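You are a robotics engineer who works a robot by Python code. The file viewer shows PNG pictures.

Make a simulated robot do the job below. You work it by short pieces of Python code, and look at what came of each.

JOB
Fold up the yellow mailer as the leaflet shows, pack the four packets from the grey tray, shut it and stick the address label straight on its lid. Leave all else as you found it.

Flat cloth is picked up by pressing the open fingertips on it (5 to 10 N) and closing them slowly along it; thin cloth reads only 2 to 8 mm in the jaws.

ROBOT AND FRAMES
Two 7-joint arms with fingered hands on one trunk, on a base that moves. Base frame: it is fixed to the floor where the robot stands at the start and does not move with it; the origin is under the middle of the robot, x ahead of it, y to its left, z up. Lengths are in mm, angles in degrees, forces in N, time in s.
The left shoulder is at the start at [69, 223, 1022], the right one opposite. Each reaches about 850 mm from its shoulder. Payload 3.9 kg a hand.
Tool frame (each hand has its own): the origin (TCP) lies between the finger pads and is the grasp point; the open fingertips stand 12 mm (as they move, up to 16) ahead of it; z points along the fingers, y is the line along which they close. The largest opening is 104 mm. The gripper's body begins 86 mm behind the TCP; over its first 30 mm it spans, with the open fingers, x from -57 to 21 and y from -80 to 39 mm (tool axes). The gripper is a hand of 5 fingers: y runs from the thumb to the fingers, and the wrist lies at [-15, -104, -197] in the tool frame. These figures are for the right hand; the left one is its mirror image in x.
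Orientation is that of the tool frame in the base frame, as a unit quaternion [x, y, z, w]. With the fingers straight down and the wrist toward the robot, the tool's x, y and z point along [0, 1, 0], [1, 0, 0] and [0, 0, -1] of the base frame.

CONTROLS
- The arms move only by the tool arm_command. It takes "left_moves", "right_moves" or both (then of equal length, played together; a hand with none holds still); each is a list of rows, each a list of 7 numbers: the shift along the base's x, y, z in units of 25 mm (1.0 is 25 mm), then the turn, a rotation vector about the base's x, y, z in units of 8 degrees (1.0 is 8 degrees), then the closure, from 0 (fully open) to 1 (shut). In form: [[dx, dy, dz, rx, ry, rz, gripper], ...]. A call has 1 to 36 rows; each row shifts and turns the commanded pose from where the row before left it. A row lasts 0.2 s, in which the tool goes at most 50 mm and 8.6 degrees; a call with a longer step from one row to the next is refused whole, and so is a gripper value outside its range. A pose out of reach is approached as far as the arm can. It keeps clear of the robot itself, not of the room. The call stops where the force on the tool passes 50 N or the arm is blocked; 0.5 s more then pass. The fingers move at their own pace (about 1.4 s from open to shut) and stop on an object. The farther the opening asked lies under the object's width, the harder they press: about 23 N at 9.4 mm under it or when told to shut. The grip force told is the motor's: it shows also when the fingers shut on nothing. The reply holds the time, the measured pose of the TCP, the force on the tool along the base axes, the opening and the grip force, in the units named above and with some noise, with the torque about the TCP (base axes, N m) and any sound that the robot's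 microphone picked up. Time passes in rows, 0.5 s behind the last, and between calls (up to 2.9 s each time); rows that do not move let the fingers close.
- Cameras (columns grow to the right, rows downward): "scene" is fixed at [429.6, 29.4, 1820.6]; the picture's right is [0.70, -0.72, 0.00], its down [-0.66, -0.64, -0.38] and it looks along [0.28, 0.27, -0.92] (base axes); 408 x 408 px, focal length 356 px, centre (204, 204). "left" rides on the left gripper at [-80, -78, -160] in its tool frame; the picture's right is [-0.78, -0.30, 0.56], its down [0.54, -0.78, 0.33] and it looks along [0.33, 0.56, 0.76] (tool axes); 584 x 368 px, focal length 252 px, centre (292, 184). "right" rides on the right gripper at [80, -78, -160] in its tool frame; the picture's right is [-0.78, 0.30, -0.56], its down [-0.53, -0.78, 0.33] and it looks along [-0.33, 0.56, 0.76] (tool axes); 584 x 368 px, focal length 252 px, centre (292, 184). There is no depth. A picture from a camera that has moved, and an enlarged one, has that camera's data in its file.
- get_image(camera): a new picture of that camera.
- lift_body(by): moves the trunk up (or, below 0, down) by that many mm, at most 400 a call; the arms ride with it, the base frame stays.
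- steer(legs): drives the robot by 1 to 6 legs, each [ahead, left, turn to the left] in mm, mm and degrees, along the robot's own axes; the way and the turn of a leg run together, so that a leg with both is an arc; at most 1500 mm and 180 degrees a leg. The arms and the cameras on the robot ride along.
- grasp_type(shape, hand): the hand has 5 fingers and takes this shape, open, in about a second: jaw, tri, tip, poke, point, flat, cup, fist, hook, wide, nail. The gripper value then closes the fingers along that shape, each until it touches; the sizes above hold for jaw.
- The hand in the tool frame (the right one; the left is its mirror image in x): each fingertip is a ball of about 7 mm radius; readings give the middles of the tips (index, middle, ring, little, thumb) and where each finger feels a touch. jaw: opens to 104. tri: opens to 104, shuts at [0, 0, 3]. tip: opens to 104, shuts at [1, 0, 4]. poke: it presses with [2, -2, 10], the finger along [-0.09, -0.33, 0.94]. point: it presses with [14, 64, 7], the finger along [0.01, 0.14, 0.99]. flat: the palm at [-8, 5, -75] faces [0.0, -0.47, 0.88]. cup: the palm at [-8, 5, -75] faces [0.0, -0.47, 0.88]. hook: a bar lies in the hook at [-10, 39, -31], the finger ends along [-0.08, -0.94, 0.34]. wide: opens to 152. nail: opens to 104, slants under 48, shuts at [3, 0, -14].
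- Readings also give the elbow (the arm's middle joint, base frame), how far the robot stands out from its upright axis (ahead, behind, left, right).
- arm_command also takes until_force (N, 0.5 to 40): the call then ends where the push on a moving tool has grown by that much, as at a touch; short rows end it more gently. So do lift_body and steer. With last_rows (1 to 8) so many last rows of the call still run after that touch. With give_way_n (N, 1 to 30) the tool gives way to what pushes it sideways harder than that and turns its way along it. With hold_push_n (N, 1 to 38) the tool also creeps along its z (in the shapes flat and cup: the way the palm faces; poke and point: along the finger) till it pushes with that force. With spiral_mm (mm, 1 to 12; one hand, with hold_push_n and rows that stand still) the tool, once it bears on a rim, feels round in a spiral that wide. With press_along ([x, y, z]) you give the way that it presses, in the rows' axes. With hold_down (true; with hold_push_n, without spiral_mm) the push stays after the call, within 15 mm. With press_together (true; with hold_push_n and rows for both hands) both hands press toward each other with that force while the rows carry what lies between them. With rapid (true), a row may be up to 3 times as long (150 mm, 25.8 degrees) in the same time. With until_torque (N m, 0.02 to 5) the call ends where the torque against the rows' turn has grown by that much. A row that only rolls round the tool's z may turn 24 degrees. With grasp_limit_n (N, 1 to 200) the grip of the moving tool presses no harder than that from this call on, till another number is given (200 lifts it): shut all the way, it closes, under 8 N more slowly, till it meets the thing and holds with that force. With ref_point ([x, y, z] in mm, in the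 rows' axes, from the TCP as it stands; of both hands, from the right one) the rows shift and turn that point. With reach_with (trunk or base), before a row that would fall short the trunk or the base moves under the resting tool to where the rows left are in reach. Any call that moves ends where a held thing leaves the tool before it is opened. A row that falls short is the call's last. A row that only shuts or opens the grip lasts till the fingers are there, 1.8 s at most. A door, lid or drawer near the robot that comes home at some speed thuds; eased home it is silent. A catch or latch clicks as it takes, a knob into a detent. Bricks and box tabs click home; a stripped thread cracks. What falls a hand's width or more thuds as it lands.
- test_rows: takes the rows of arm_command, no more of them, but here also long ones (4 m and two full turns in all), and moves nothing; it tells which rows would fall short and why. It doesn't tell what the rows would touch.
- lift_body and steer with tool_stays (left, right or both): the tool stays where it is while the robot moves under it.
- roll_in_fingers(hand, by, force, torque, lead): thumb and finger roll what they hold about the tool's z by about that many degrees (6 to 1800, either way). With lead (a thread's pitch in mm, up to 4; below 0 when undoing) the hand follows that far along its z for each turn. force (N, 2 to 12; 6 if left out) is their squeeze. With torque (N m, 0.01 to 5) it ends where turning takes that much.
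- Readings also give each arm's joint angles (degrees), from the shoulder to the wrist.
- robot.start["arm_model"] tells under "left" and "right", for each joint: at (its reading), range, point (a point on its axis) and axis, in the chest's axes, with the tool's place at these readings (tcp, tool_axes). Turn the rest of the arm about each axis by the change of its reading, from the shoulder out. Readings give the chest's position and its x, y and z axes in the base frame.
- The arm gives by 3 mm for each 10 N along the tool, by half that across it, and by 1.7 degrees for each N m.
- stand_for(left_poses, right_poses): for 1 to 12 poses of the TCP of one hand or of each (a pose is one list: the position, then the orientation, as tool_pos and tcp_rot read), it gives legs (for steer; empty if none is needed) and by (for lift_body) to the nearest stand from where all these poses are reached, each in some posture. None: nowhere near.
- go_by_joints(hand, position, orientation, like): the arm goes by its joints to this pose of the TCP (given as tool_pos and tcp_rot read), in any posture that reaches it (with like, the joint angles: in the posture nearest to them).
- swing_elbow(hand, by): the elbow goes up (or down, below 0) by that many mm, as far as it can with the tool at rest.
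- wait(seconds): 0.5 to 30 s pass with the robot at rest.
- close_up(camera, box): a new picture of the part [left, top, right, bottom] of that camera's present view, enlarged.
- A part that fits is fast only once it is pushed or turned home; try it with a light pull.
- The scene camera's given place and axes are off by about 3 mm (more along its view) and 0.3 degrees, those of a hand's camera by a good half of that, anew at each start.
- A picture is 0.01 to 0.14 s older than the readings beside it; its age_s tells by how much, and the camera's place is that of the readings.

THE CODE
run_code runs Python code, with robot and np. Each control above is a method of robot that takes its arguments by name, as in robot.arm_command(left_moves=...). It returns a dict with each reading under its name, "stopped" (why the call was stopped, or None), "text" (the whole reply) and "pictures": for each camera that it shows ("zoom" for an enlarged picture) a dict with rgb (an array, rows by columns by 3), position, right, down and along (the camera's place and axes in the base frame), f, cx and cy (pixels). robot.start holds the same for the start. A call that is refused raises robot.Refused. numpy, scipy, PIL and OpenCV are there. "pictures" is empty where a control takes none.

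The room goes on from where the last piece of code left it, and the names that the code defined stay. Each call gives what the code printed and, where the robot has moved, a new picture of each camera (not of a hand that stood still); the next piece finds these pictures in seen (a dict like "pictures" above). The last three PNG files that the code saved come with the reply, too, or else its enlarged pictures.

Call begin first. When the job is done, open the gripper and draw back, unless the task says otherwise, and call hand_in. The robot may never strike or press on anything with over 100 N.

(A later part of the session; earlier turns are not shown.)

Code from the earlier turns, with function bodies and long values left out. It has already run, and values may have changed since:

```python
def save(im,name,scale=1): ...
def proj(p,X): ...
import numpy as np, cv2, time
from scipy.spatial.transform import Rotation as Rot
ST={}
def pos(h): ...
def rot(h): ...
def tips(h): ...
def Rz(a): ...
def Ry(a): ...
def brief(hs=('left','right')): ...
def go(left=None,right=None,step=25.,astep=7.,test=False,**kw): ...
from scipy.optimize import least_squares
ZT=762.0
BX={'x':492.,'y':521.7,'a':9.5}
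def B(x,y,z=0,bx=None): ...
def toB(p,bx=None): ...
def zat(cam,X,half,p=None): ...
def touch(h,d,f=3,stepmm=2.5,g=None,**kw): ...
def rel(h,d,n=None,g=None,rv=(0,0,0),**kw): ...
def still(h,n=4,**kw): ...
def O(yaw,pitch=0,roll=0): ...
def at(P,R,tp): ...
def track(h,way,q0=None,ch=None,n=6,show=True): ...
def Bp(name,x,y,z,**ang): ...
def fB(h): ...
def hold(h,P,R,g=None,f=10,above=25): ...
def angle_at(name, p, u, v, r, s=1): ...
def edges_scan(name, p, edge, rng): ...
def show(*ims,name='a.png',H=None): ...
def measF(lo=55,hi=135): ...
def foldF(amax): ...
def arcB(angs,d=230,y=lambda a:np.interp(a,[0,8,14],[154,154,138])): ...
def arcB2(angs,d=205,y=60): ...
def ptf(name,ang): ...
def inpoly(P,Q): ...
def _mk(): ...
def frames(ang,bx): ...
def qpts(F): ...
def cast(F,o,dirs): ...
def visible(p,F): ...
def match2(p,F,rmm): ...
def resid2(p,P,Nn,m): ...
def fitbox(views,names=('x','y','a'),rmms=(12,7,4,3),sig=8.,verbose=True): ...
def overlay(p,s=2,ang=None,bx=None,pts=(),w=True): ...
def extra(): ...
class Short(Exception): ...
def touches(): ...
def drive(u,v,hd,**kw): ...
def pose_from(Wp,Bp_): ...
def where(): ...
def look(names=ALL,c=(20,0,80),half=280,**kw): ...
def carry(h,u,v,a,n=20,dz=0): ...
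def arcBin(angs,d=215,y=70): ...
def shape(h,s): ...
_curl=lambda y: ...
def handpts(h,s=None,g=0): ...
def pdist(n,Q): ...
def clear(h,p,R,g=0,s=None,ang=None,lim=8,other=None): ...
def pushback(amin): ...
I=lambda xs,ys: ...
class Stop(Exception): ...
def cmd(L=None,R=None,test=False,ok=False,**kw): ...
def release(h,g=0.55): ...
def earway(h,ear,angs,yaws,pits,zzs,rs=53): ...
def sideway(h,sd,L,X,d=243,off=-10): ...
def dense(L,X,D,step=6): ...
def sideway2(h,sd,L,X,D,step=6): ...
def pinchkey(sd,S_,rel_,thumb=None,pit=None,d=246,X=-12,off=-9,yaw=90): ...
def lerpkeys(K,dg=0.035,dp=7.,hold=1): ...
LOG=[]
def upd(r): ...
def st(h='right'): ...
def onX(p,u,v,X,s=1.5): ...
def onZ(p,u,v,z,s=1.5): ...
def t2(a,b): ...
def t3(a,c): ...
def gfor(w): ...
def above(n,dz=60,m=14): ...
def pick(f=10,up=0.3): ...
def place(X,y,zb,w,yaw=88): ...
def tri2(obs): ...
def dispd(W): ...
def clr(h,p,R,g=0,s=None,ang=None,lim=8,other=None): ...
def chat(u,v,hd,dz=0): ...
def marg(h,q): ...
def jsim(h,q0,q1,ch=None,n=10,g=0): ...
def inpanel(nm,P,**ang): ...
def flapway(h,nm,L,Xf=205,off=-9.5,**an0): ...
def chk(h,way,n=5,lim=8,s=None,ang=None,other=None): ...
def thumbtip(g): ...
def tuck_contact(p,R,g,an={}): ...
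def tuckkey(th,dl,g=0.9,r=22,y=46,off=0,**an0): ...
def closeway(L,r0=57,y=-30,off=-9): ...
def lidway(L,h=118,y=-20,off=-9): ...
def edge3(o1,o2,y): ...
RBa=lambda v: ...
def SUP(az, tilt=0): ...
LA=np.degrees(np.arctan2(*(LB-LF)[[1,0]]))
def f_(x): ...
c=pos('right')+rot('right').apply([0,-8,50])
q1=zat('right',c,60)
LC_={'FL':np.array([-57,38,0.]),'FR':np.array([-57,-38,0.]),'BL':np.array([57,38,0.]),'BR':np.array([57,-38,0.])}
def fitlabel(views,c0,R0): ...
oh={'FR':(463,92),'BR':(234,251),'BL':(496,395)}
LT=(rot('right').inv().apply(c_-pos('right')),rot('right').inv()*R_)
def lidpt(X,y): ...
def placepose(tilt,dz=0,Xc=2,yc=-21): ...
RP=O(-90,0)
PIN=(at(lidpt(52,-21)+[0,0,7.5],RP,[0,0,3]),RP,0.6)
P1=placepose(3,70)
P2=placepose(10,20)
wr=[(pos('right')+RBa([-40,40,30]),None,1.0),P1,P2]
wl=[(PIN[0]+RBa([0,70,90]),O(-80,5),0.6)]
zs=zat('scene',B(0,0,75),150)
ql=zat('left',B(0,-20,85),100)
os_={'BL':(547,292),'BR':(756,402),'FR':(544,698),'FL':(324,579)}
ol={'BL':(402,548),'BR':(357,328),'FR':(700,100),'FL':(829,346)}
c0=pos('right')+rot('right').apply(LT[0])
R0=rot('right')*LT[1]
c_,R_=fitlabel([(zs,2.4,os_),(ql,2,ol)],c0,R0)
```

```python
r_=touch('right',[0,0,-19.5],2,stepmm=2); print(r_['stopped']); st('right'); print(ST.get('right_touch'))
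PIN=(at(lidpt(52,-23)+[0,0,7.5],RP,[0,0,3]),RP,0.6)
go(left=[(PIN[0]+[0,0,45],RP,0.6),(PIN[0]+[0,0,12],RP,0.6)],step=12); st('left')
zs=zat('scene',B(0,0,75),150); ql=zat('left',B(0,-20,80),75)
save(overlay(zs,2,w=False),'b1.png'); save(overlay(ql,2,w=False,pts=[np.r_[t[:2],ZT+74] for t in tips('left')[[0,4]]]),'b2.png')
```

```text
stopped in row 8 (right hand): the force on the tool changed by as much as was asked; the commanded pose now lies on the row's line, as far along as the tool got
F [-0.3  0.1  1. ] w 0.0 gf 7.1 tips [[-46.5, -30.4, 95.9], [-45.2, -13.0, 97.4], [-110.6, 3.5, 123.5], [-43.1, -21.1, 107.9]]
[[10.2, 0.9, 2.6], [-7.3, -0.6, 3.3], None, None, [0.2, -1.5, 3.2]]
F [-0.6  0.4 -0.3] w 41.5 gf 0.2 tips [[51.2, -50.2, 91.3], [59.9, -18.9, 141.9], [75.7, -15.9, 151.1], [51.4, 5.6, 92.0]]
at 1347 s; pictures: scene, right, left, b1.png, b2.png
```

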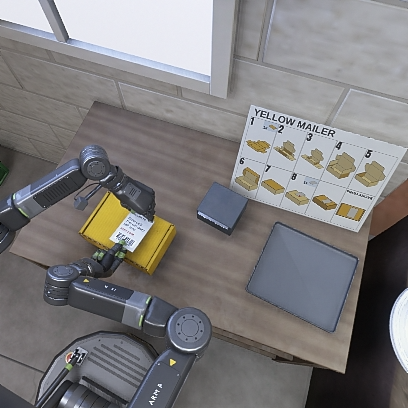

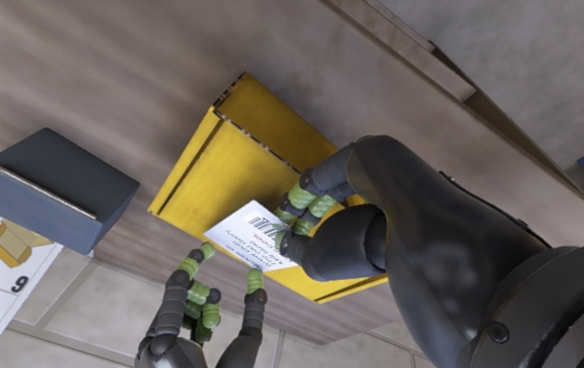

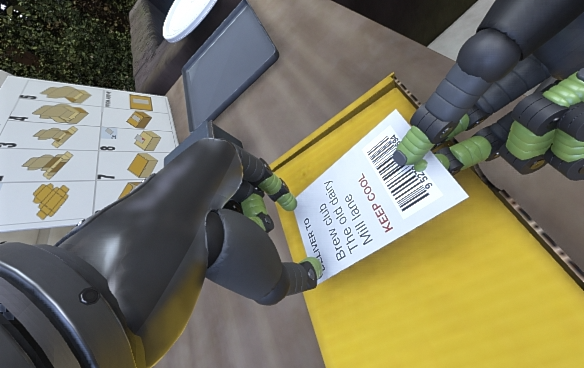

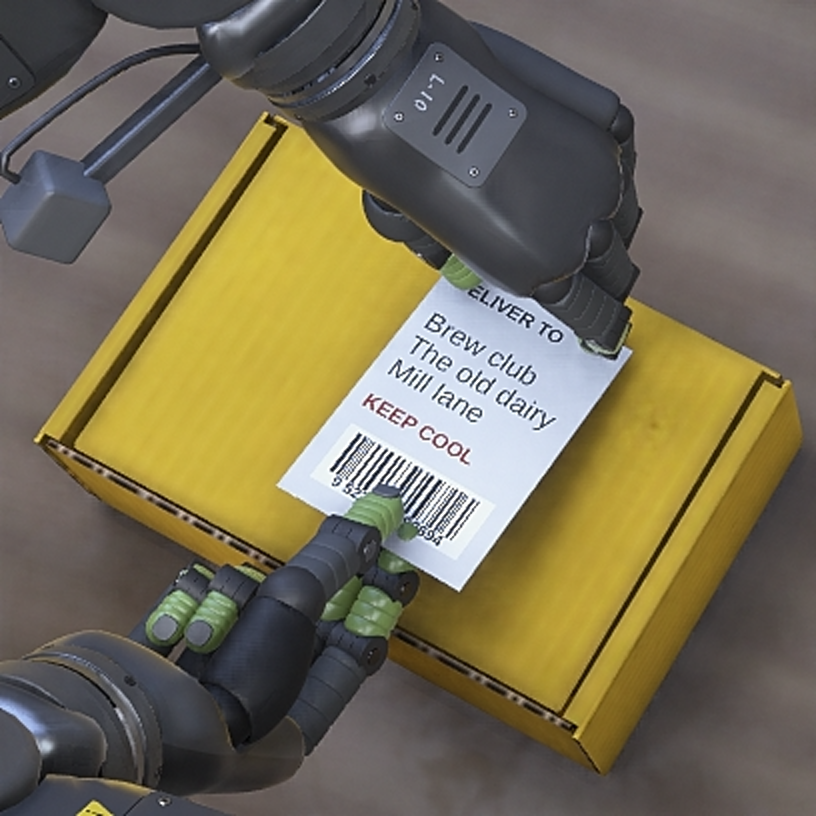

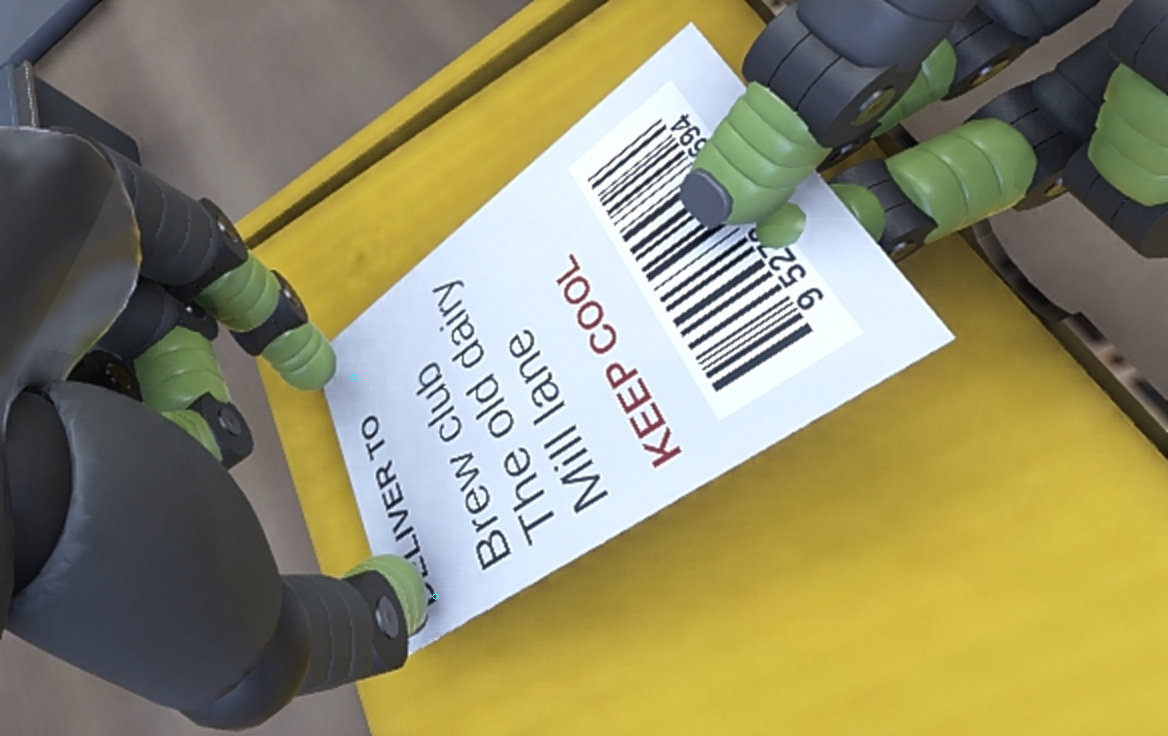

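```python
os_={'BR':(632,350),'FR':(460,591),'FL':(276,486)}; ol={'BL':(408,655),'FR':(691,22),'FL':(956,340)}
c0=pos('right')+rot('right').apply(LT[0]); R0=rot('right')*LT[1]; print('expected',toB(c0).round(1),(Rz(-BX['a'])*R0).as_euler('ZYX',degrees=True).round(1),toB(pos('right')))
c_,R_=fitlabel([(zs,2,os_),(ql,2,ol)],c0,R0); print(toB(c_).round(1),(Rz(-BX['a'])*R_).as_euler('ZYX',degrees=True).round(1))
for k in LC_: print(k,toB(c_+R_.apply(LC_[k])).round(1))
for nm,uv,z_ in (('BR',(762,376),74),('FR',(562,714),67.5),('FL',(75,446),67.5)): print(nm,onZ(zs,*uv,z_,2).round(1))
print(LOG[-3][:900])
```

```text
expected [  3.9 -22.1  91.9] [-0.5 10.1 -0.1] [-47.3 -22.  102.5]
res [-0.1 -0.2 -0.3 -0.7  0.5 -0.   0.2 -0.5  0.4  0.4  0.1 -0.4]
[  2.9 -23.3  89.5] [ 0.  12.4  3.3]
FL [-52.3  14.6 103.9]
FR [-53.2 -61.3  99.6]
BL [59.  14.7 79.3]
BR [ 58.2 -61.2  75.1]
BR [  72.1 -109.    74. ]
FR [ -70.1 -108.4   67.5]
FL [-69.6 103.5  67.5]
time: 1342.5
left_tool_pos: [552.2, 482.1, 936.3]
left_tcp_rot: [0.974, 0.224, 0.013, 0.043]
left_contact_force: [-0.3, -0.9, 0.5]
left_torque: [0.01, 0.01, 0.0]
left_gripper_width: 41.5
left_gripper_force: 0.1
left_shape: tip
left_fingertips: [[-0.3, 27.8, 4.1], [8.6, -3.3, -46.6], [24.4, -6.3, -55.7], [35.5, -8.2, -61.6], [-0.1, -28.0, 3.2]]
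left_joint angles: [77.1, 28.5, -51.9, 68.6, 94.8, -81.4, -48.2]
left_elbow: [223.0, 643.7, 1032.1]
right_tool_pos: [475.1, 385.4, 873.7]
right_tcp_rot: [0.636, -0.47, 0.374, -0.485]
right_contact_force: [0.1, -0.2, -0.6]
right_torque: [-0.03, 0.01, -0.02]
right_gripper_width: 0.0
right_gripper_force: 7.0
right_shape: tri
right_fingertips: [[8.2, 6.4, 2.4], [-8.6, 5.9, 3.4], [-24.9, -5.1, -66.3], [-37.5, -4.9, -71.2], [-0.2, -6.4, 2.9]]
right_touch: [[7.8, 0.7, 3.3], [-8.7, 0.0, 2.8], -, -, [0.4, 0.1, 2.8]]
right_joint angles: [78.4, 5.6, -90.4, 10
at 1347 s; pictures: none, as the robot has not moved
```

```python
rel('right',[0,0,1.5],n=2)
rel('left',RBa([1.5,0,-4]),n=2)
r_=touch('left',[0,0,-14],2,stepmm=1.5); print(r_['stopped']); st('left')
still('left',5,hold_push_n=4,hold_down=True,press_along=[0,0,-1]); st('left'); st('right'); print(ST.get('left_touch'),ST.get('right_touch'))
zs=zat('scene',B(0,0,75),150); ql=zat('left',B(0,-20,80),75)
save(overlay(zs,2,w=False),'b1.png'); save(overlay(ql,2,w=False),'b2.png')
```

```text
stopped in row 6 (left hand): the force on the tool changed by as much as was asked; the commanded pose now lies on the row's line, as far along as the tool got
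F [ 0.3 -0.3  1.3] w 42.1 gf 0.2 tips [[53.6, -50.6, 81.8], [62.2, -19.3, 132.4], [78.0, -16.3, 141.6], [54.1, 5.7, 82.6]]
F [-0.3  0.4  4.3] w 42.4 gf 0.0 tips [[53.8, -50.6, 81.4], [62.6, -19.5, 132.1], [78.4, -16.4, 141.2], [54.2, 5.7, 82.4]]
F [ 0.  -0.6 -1.1] w 0.0 gf 6.7 tips [[-46.5, -31.1, 96.3], [-44.4, -13.1, 96.8], [-110.5, 2.9, 123.8], [-44.2, -22.2, 108.0]]
[None, None, None, None, [-4.0, -31.6, 12.7]] [[9.2, -0.4, 3.9], [-8.8, 0.3, 4.5], None, None, [0.1, -1.2, 1.9]]
at 1352 s; pictures: scene, left, b1.png, b2.png
```

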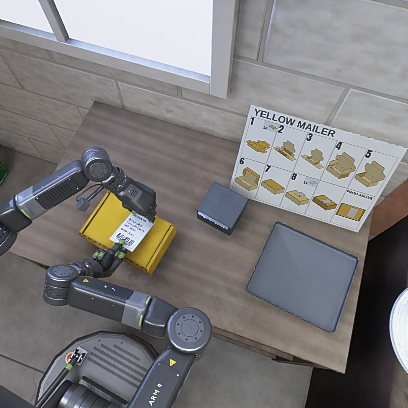

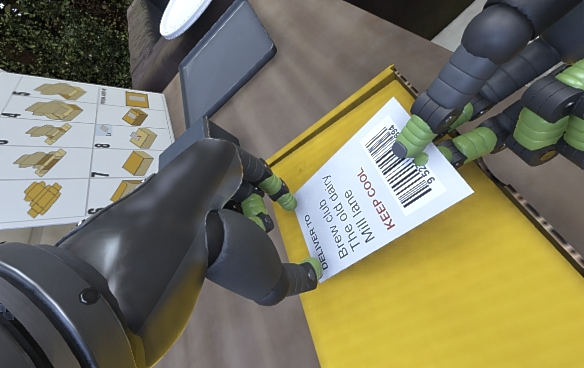

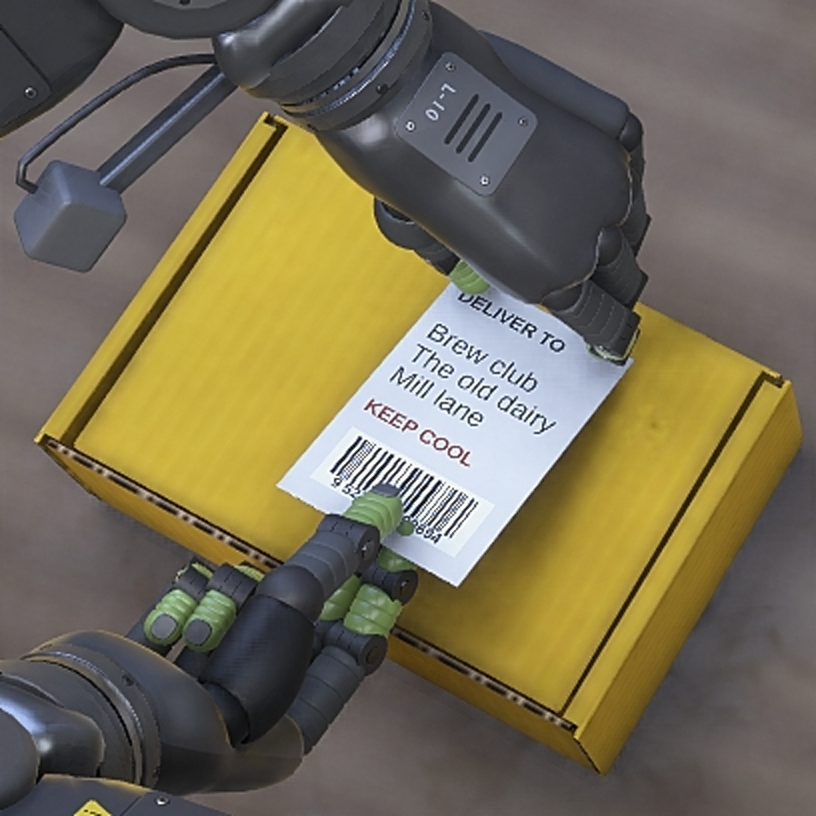

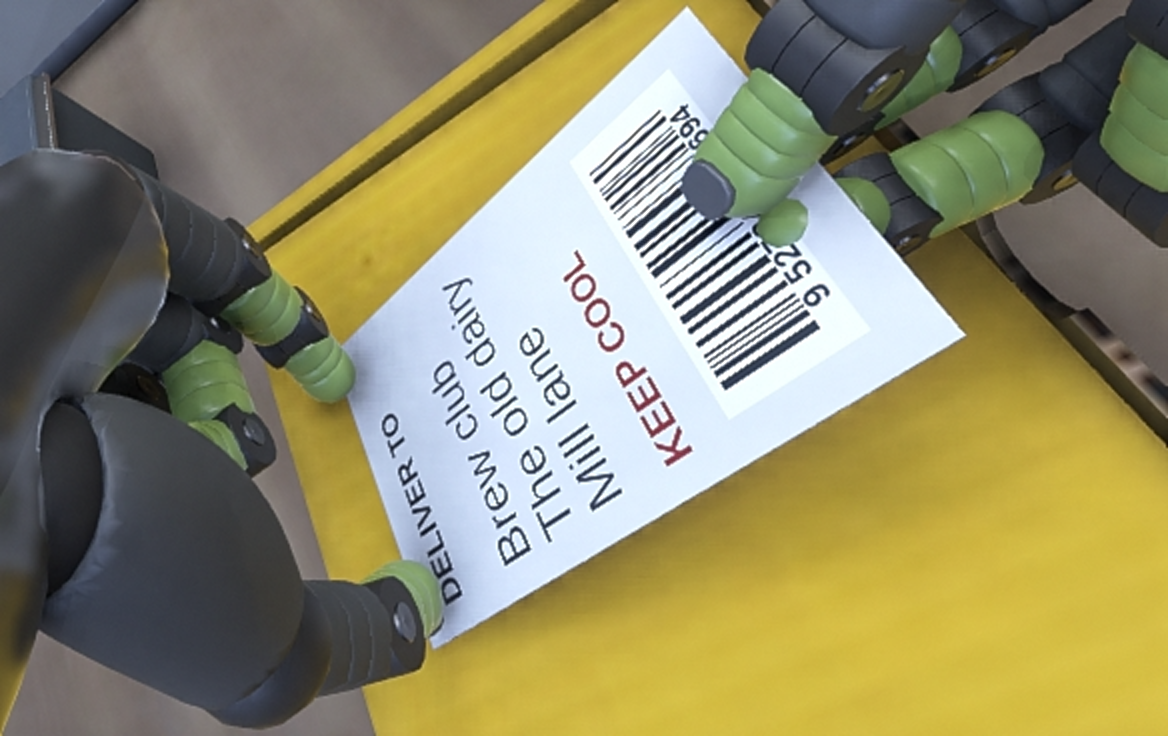

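```python
piv=pos('left')+rot('left').apply([0,-29,8]); Rn=O(-92,-2.6); pn=piv-Rn.apply([0,-29,8])
go(left=[(pn,Rn,0.6,3)]); still('left',5,hold_push_n=5,hold_down=True,press_along=[0,0,-1]); st('left'); print(ST.get('left_touch'))
```

```text
F [2.9 0.7 4.5] w 41.6 gf 0.0 tips [[52.8, -52.3, 81.5], [62.6, -23.0, 133.7], [78.5, -20.9, 142.9], [55.3, 4.2, 84.9]]
[[-3.2, 29.8, 12.1], None, None, None, None]
at 1354 s; pictures: scene
```

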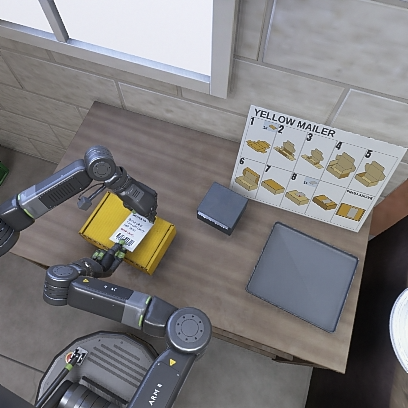

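```python
piv=pos('left')+rot('left').apply([0,29,8]); Rn=O(-91.5,-1.0); pn=piv-Rn.apply([0,29,8])+RBa([0.4,0,0.2])
go(left=[(pn,Rn,0.6,3)]); still('left',6,hold_push_n=6,hold_down=True,press_along=[0,0,-1]); st('left'); print(ST.get('left_touch')); st('right')
zs=zat('scene',B(0,0,75),150); ql=zat('left',B(0,-20,80),75)
save(overlay(zs,2,w=False),'b1.png'); save(overlay(ql,2,w=False),'b2.png')
```

```text
F [ 2.4 -0.1  5.6] w 42.5 gf 0.0 tips [[52.8, -51.6, 82.0], [62.6, -21.4, 133.7], [78.5, -19.0, 142.8], [55.0, 4.9, 84.4]]
[[-2.9, 29.6, 12.1], None, None, None, None]
F [ 0.1 -0.   0.3] w 0.0 gf 6.9 tips [[-46.0, -30.5, 96.5], [-46.5, -14.3, 97.0], [-110.8, 3.0, 124.0], [-45.1, -23.0, 107.9]]
at 1356 s; pictures: scene, b1.png, b2.png
```

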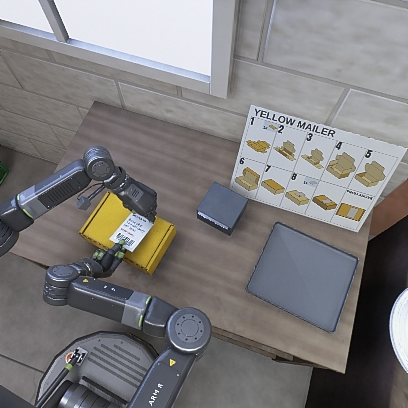

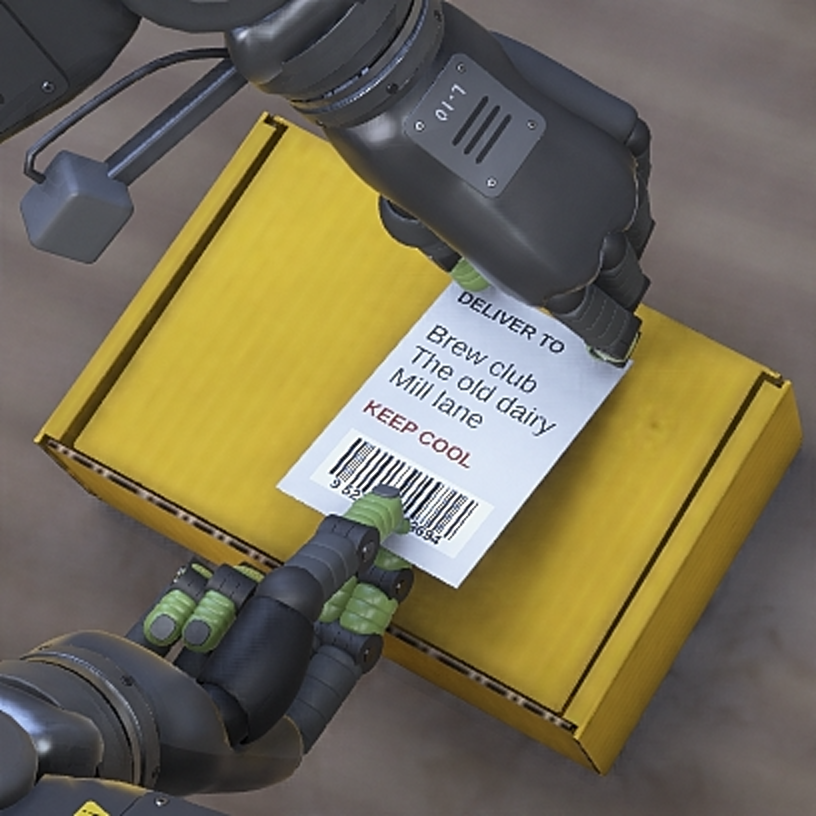

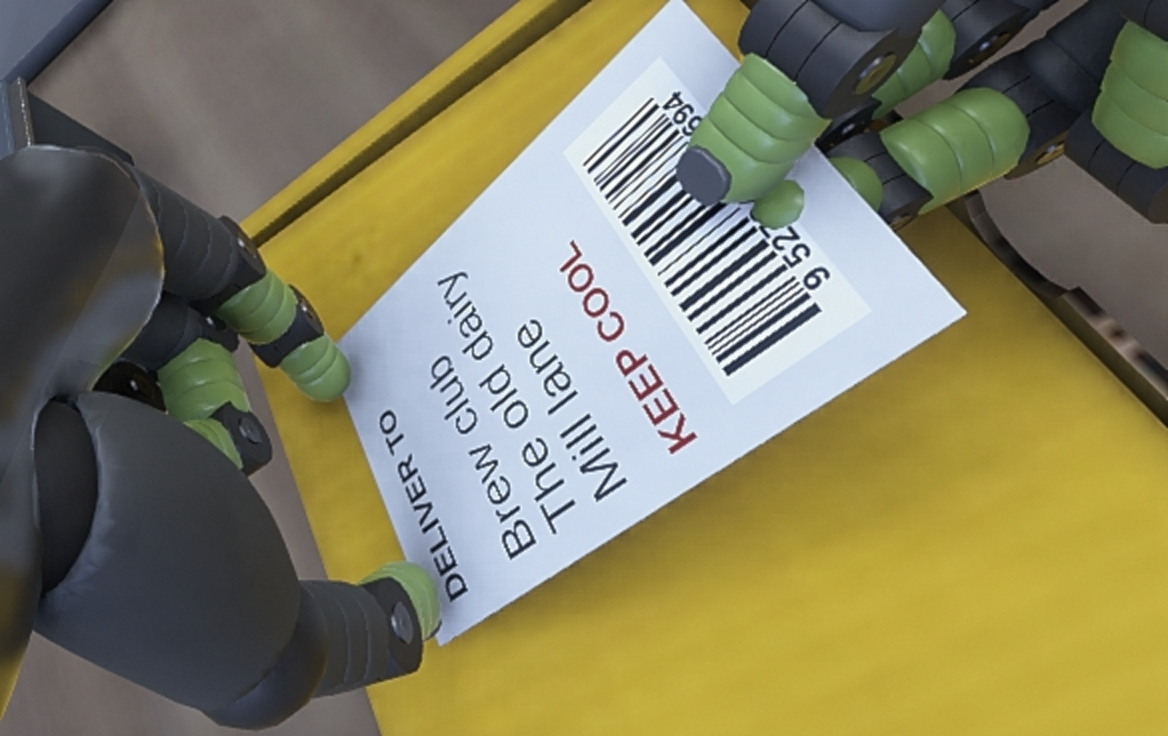

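```python
piv=pos('left')+rot('left').apply([0,29,8]); Rn=Rot.from_rotvec(RBa([-1.9,0,0]),degrees=True)*Rz(0.8)*rot('left'); pn=piv-Rn.apply([0,29,8])+RBa([0.4,0,0])
go(left=[(pn,Rn,0.6,3)]); still('left',6,hold_push_n=7,hold_down=True,press_along=[0,0,-1]); st('left'); print(ST.get('left_touch'),ST['left_torque']); st('right')
```

```text
F [ 0.2 -0.1  5.9] w 42.1 gf 0.0 tips [[52.5, -49.5, 80.7], [61.2, -19.9, 131.2], [77.0, -17.1, 140.2], [53.3, 5.2, 81.3]]
[[-3.1, 29.9, 12.3], None, None, None, [-2.6, -31.7, 11.7]] [-0.09, 0.02, -0.02]
F [-0.9  0.1 -0.3] w 0.6 gf 7.1 tips [[-45.9, -30.7, 96.5], [-46.4, -14.4, 97.0], [-110.7, 2.9, 124.0], [-44.6, -22.0, 108.6]]
at 1359 s; pictures: scene
```

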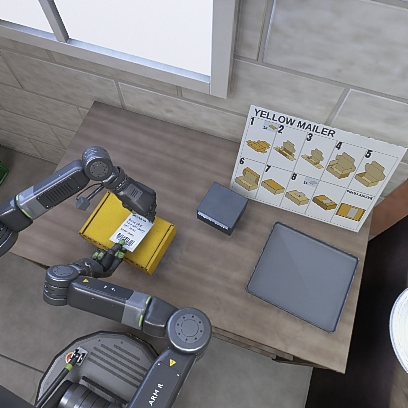

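```python
go(right=[(pos('right')+RBa([0.3,0,1.5]),None,0.92,1),(pos('right')+RBa([0,0,3]),None,0.88,2),(None,None,0.88,2)],grasp_limit_n=200,ok=True); st('right'); print(ST.get('right_touch'))
r_=go(right=[(pos('right')+RBa([-12,0,-1]),None,0.88,5),(pos('right')+RBa([-32,0,-3]),None,0.88,7)],ok=True); print(r_['stopped']); st('right'); st('left')
zs=zat('scene',B(0,0,75),150); ql=zat('left',B(0,-20,75),85)
save(overlay(zs,2,w=False),'b1.png'); save(overlay(ql,2,w=False),'b2.png')
```

```text
F [ 1.4  0.  -1. ] w 11.0 gf 0.0 tips [[-49.1, -30.4, 95.4], [-48.2, -14.7, 95.9], [-112.0, 2.9, 128.1], [-43.8, -22.0, 118.0]]
[[8.9, 4.6, 4.9], None, None, None, None]
None
F [-0.2  0.1  0.1] w 11.8 gf 0.0 tips [[-79.0, -31.3, 89.2], [-77.4, -14.4, 88.9], [-131.2, 1.6, 122.4], [-71.6, -23.5, 115.4]]
F [-0.9  0.6  6.4] w 42.0 gf 0.0 tips [[52.4, -51.3, 80.4], [61.8, -20.1, 130.4], [77.6, -17.3, 139.4], [53.8, 5.0, 80.5]]
at 1364 s; pictures: scene, right, b1.png, b2.png
```

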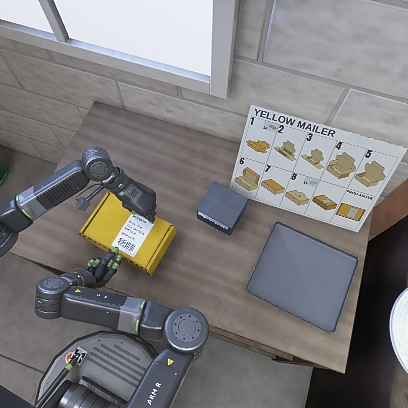

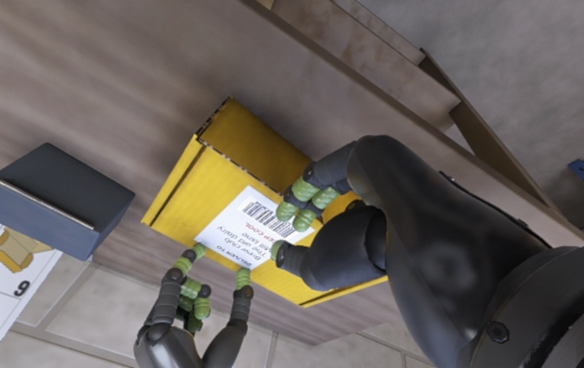

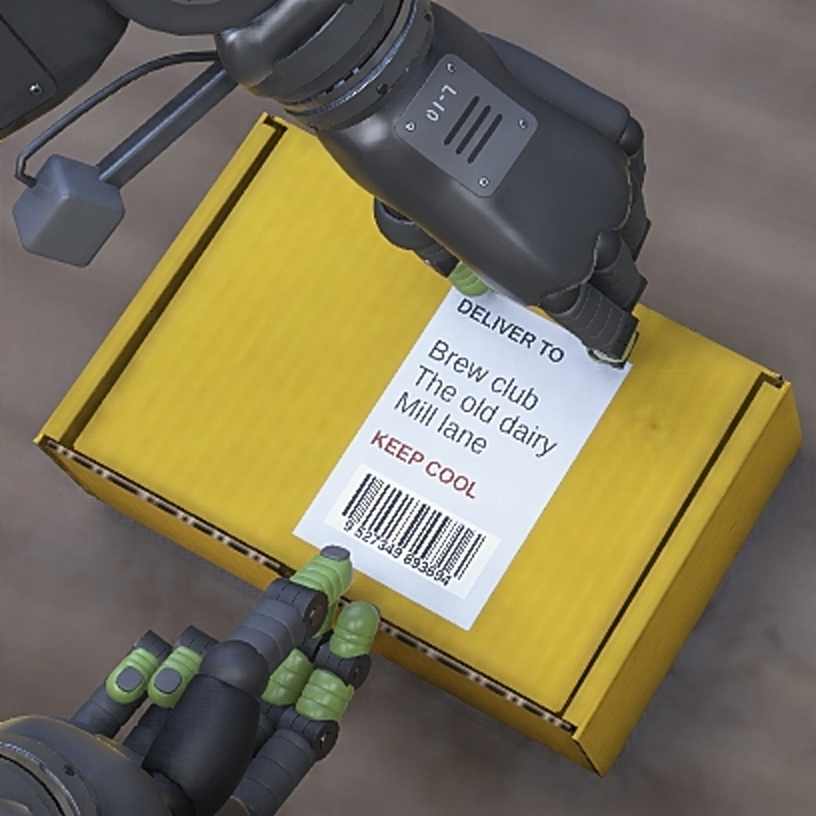

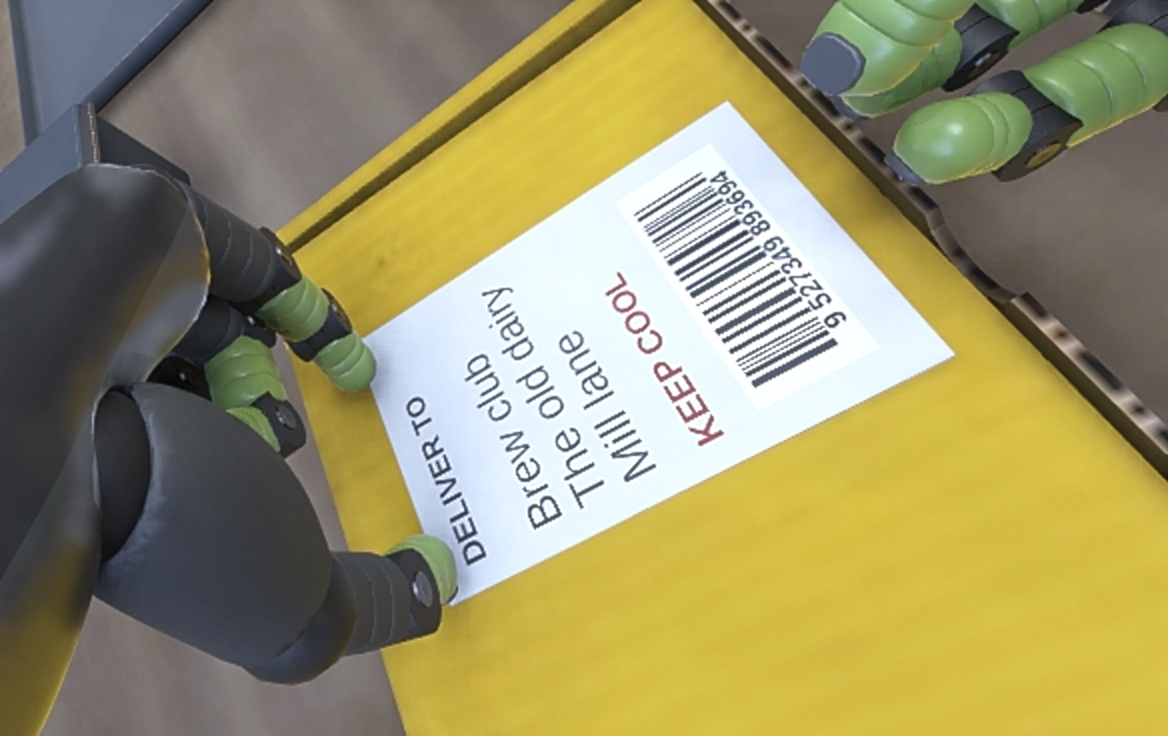

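```python
go(right=[(pos('right')+RBa([-20,-30,40]),None,0.88),(B(-70,-230,170),None,0.7)],step=15)
go(left=[(pos('left')+[0,0,14],None,0.6,4),(pos('left')+RBa([10,70,70]),None,0.6,6)],ok=True)
zs=zat('scene',B(0,0,75),135); ql=zat('left',B(0,-10,72),110)
save(overlay(zs,2.5,w=False),'b1.png'); save(overlay(ql,2,w=False),'b2.png')
```

```text
at 1372 s; pictures: scene, right, left, b1.png, b2.png
```

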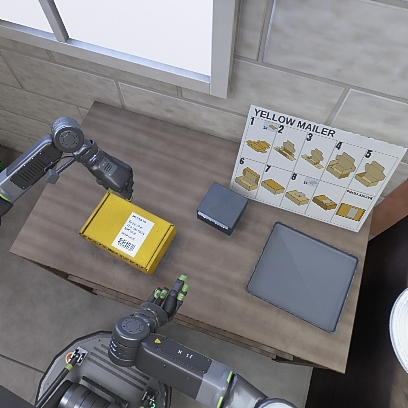

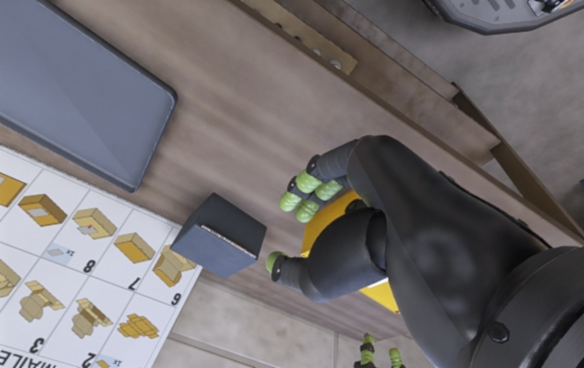

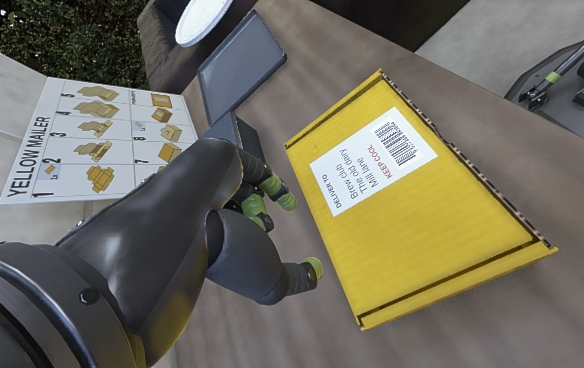

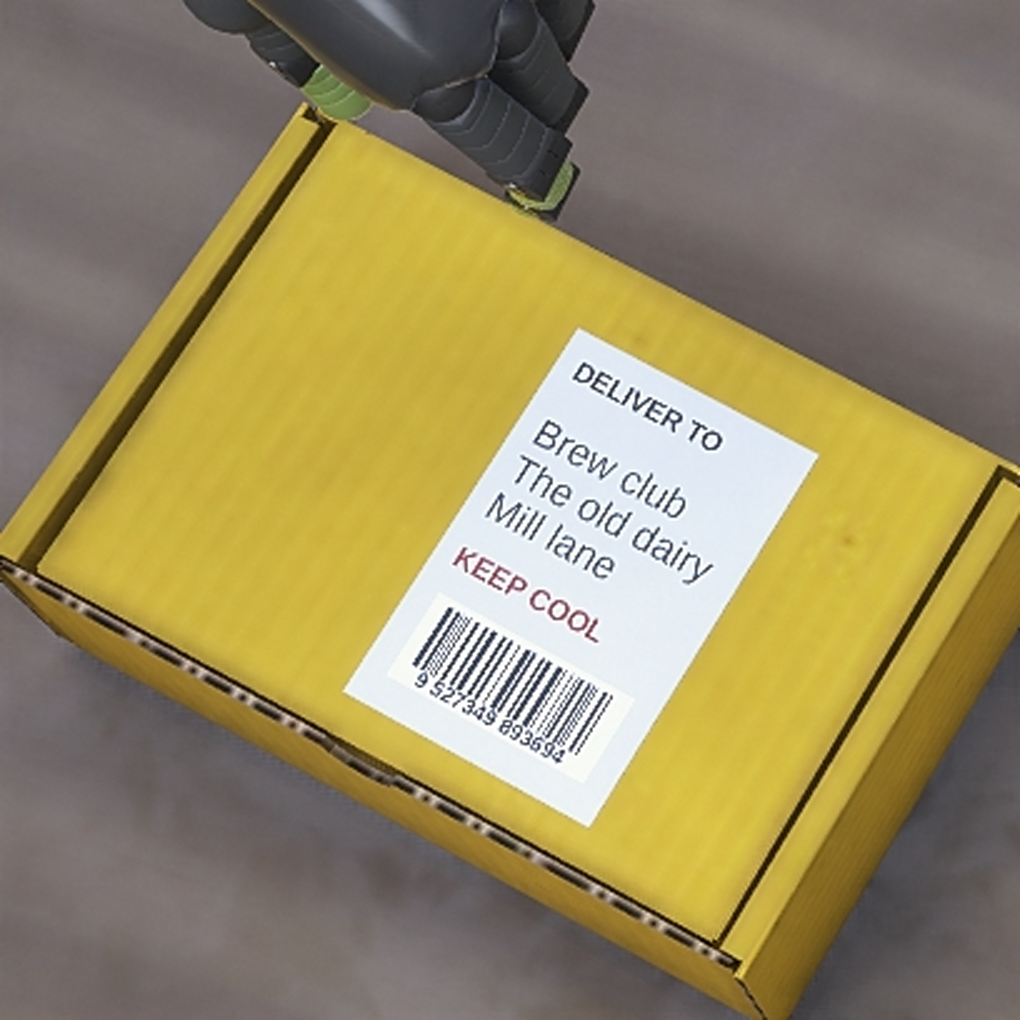

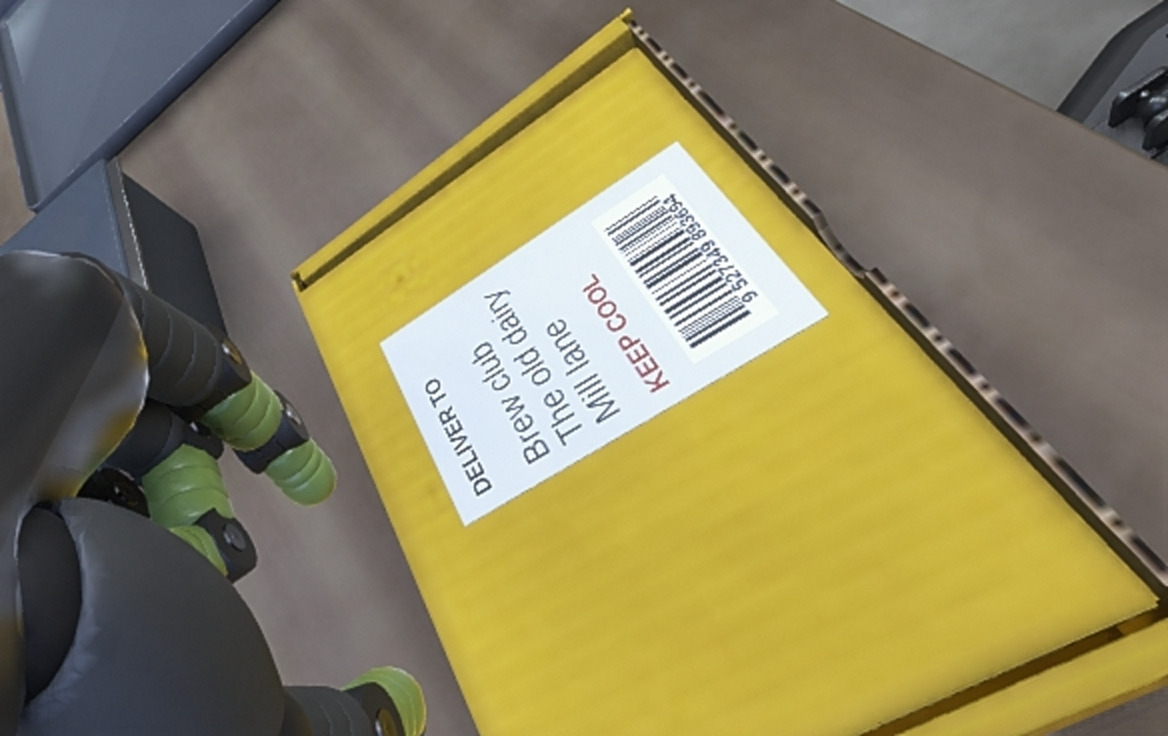

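```python
def relfit(lid,lab):
    Hm=cv2.getPerspectiveTransform(np.float32(lid),np.float32([(72,106.5),(72,-106.5),(-72,-106.5),(-72,106.5)]))
    Q=cv2.perspectiveTransform(np.float32([lab]),Hm)[0].astype(float)
    d1=(Q[0]-Q[3]+Q[1]-Q[2]); d2=(Q[0]-Q[1]+Q[3]-Q[2])
    print(Q.round(1).tolist(),'centre',Q.mean(0).round(1),'angles',round(np.degrees(np.arctan2(d1[1],d1[0])),2),round(np.degrees(np.arctan2(-d2[0],d2[1])),2))
relfit([(338,117),(998,467),(714,943),(36,572)],[(578,327),(819,454),(589,828),(343,691)])
for nm,a_,b_ in (('LBL',(578,327),(465,526)),('LBR',(819,454),(380,343)),('LFR',(589,828),(678,141)),('LFL',(343,691),(829,315)),('lidFL',(36,572),(1158,601)),('lidBR',(998,467),(300,291))):
    X,e=tri2([(zs,a_[0]/2.5,a_[1]/2.5),(ql,b_[0]/2,b_[1]/2)]); print(nm,toB(X).round(1),e)
```

```text
[[52.2, 15.4], [52.5, -61.6], [-61.7, -61.2], [-61.1, 16.3]] centre [ -4.5 -22.7] angles -0.32 -0.11
LBL [54.9 13.1 71.2] [0.0, 0.0]
LBR [ 54.3 -63.4  71.3] [0.0, 0.0]
LFR [-60.5 -62.8  67.6] [0.1, 0.1]
LFL [-59.8  13.7  67.5] [0.1, 0.1]
lidFL [-70.6 104.5  65.8] [0.0, 0.0]
lidBR [  74.2 -107.3   71. ] [0.5, 0.5]
at 1372 s; pictures: none, as the robot has not moved
```

```python
def zl(X): return 71.3+(X-54.5)*(71.3-67.5)/114.5
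RP=O(-90,0.2)
def presspt(X,y,g,f=8):
    p=at(B(X,y,zl(X)+9.0),RP,[0,0,3])
    go(left=[(p+[0,0,9],RP,g)],step=15,ok=True); still('left',2,ok=True)
    touch('left',[0,0,-14],2,stepmm=1.5,ok=True)
    still('left',7,hold_push_n=f,press_along=[0,0,-1],ok=True)
    print((X,y),'F',fB('left'),'tips',toB(tips('left'))[[0,4]].round(1).tolist(),[t is not None for t in ST.get('left_touch',[])])
    rel('left',[0,0,11],n=2,ok=True)
go(left=[(B(0,-24,115),RP,0.6)],step=15)
presspt(-3,-24.5,0.88)
presspt(-3,-24.5,0.6)
presspt(22,-24.5,0.6)
presspt(44,-24.5,0.6)
presspt(-27,-24.5,0.6)
presspt(-50,-24.5,0.6)
zs=zat('scene',B(0,0,75),150); save(overlay(zs,2,w=False),'b1.png')
```

```text
(-3, -24.5) F [-0.6  1.7  6.8] tips [[-4.0, -37.1, 78.9], [-2.9, -9.7, 79.0]] [True, False, False, False, True]
STOPPED stopped in row 2 (left hand): the held thing left the tool; the commanded pose is now the measured one
(-3, -24.5) F [-2.2  0.8  8.9] tips [[-3.8, -50.9, 79.4], [-5.5, 5.5, 78.9]] [True, False, False, False, True]
(22, -24.5) F [0.8 0.8 9.7] tips [[23.1, -52.8, 79.1], [24.3, 2.7, 80.4]] [True, False, False, False, True]
(44, -24.5) F [-0.   0.9  9.2] tips [[43.4, -53.6, 79.9], [43.7, 3.4, 79.9]] [True, False, False, False, True]
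(-27, -24.5) F [-1.6  0.5  7.7] tips [[-29.8, -52.6, 76.5], [-29.3, 3.3, 77.6]] [True, False, False, False, True]
(-50, -24.5) F [-2.9  0.4  8.2] tips [[-51.5, -52.2, 75.8], [-50.1, 4.4, 76.5]] [True, False, False, False, True]
at 1410 s; pictures: scene, left, b1.png
```

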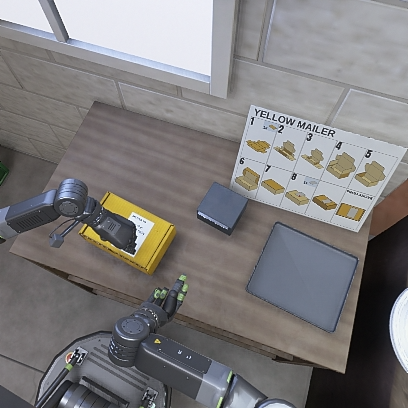

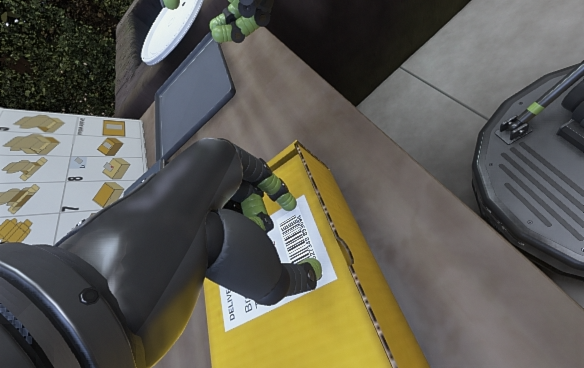

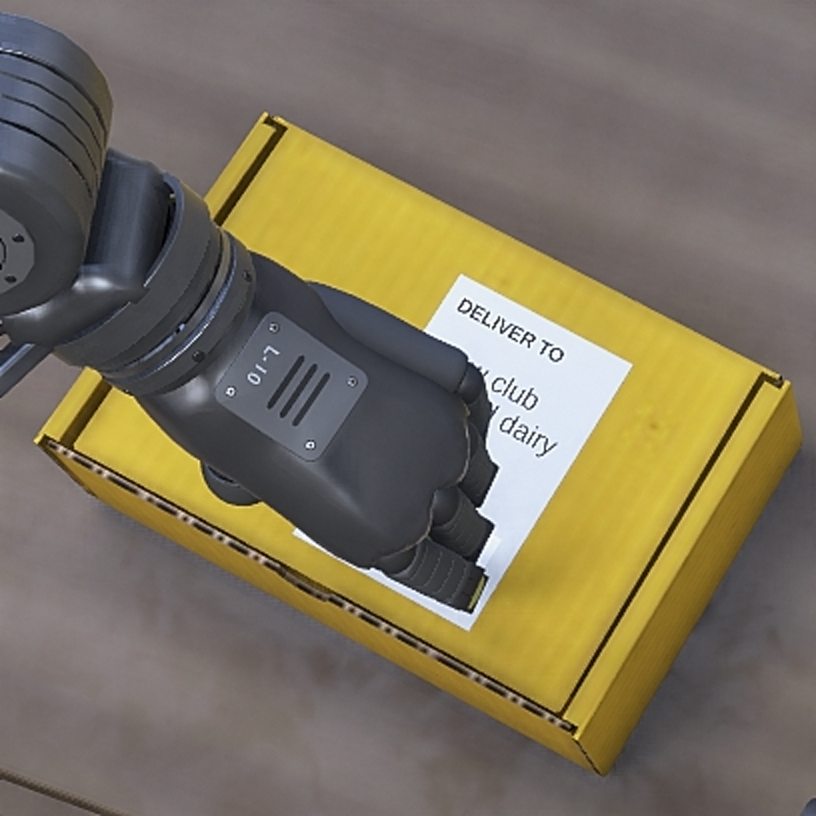

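```python
for X in (-48,-26,22,44): presspt(X,-24.5,0.86)
p=at(B(0,-24.5,zl(0)+9.0),RP,[0,0,3])
go(left=[(p+[0,0,9],RP,0.6)],step=15,ok=True); still('left',2,ok=True)
touch('left',[0,0,-14],2,stepmm=1.5,ok=True); still('left',4,hold_push_n=3,press_along=[0,0,-1],ok=True); st('left')
rel('left',RBa([5,0,0]),n=6,hold_push_n=3,press_along=[0,0,-1],ok=True); st('left')
rel('left',[0,0,14],n=3,ok=True)
go(left=[(B(0,120,170),O(-75,10),0.3)],step=15,ok=True)
zs=zat('scene',B(0,0,75),150); save(overlay(zs,2.5,w=False),'b1.png')
```

```text
(-48, -24.5) F [-0.4 -2.3  9.5] tips [[-46.4, -41.1, 76.4], [-46.3, -12.9, 77.3]] [True, False, False, False, True]
(-26, -24.5) F [-0.2  1.1  8.1] tips [[-26.5, -38.6, 76.8], [-26.7, -9.9, 77.7]] [True, False, False, False, True]
(22, -24.5) F [-0.1  1.   8.9] tips [[21.2, -39.2, 78.8], [20.5, -9.6, 80.3]] [True, False, False, False, True]
(44, -24.5) F [0.6 0.2 7.4] tips [[42.1, -38.9, 79.0], [43.7, -10.5, 79.7]] [True, False, False, False, True]
F [0.8 0.6 1.5] w 43.1 gf 0.0 tips [[1.0, -54.7, 78.7], [9.0, -22.6, 129.1], [25.2, -18.1, 138.7], [0.6, 3.0, 79.3]]
F [ 0.5 -0.5  2.3] w 42.9 gf 0.0 tips [[3.9, -56.7, 79.2], [12.0, -24.5, 129.6], [28.2, -20.0, 139.1], [3.5, 1.0, 79.8]]
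at 1446 s; pictures: scene, left, b1.png
```

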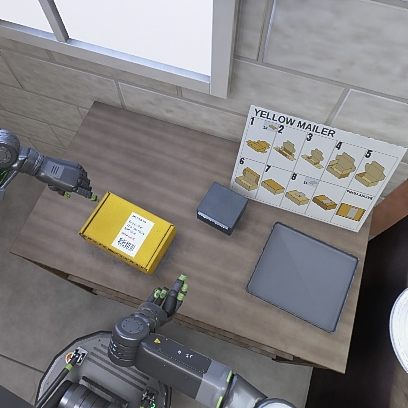

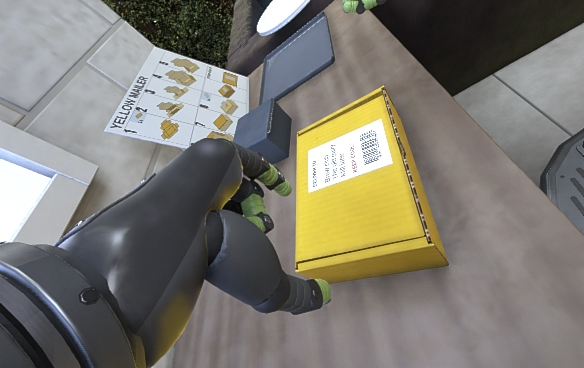

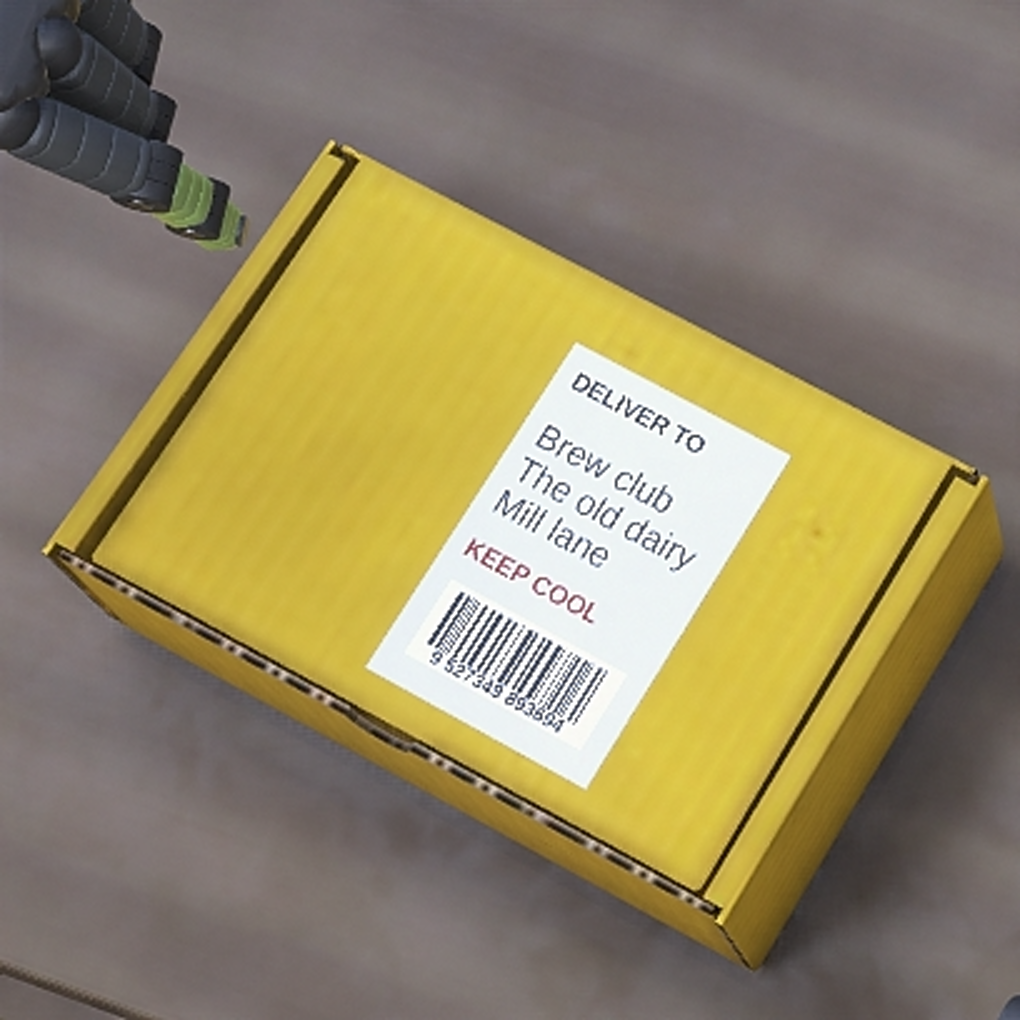

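```python
go(left=[(p+[0,0,45],RP,0.6),(p+[0,0,9],RP,0.6)],step=15,ok=True); still('left',2,ok=True)
touch('left',[0,0,-14],2,stepmm=1.5,ok=True); still('left',7,hold_push_n=5,press_along=[0,0,-1],ok=True); st('left')
for i in range(3):
    rel('left',RBa([3,0,0]),n=3,hold_push_n=5,press_along=[0,0,-1],ok=True); st('left')
rel('left',[0,0,14],n=3,ok=True)
go(left=[(B(0,120,170),O(-75,10),0.3)],step=15,ok=True)
zs2=zat('scene',B(0,0,75),150); save(overlay(zs2,2.5,w=False),'b1.png')
```

```text
F [ 0.  -0.6  4.5] w 39.0 gf 0.5 tips [[1.5, -51.4, 79.0], [10.5, -22.5, 132.5], [26.9, -19.3, 140.8], [2.5, -0.8, 79.3]]
F [-3.  -1.1  5.8] w 39.7 gf 0.4 tips [[2.8, -53.8, 77.8], [11.4, -23.6, 130.2], [28.7, -20.4, 138.7], [2.8, 1.7, 77.9]]
F [-0.5 -0.7  3.5] w 40.0 gf 0.3 tips [[5.9, -52.7, 79.7], [14.7, -21.2, 131.2], [31.9, -19.6, 140.7], [6.0, 2.5, 79.9]]
F [-2.   0.5  5.4] w 40.2 gf 0.6 tips [[10.7, -52.8, 77.9], [19.7, -21.7, 130.1], [36.9, -20.2, 139.6], [11.1, 2.0, 78.8]]
at 1460 s; pictures: scene, b1.png
```

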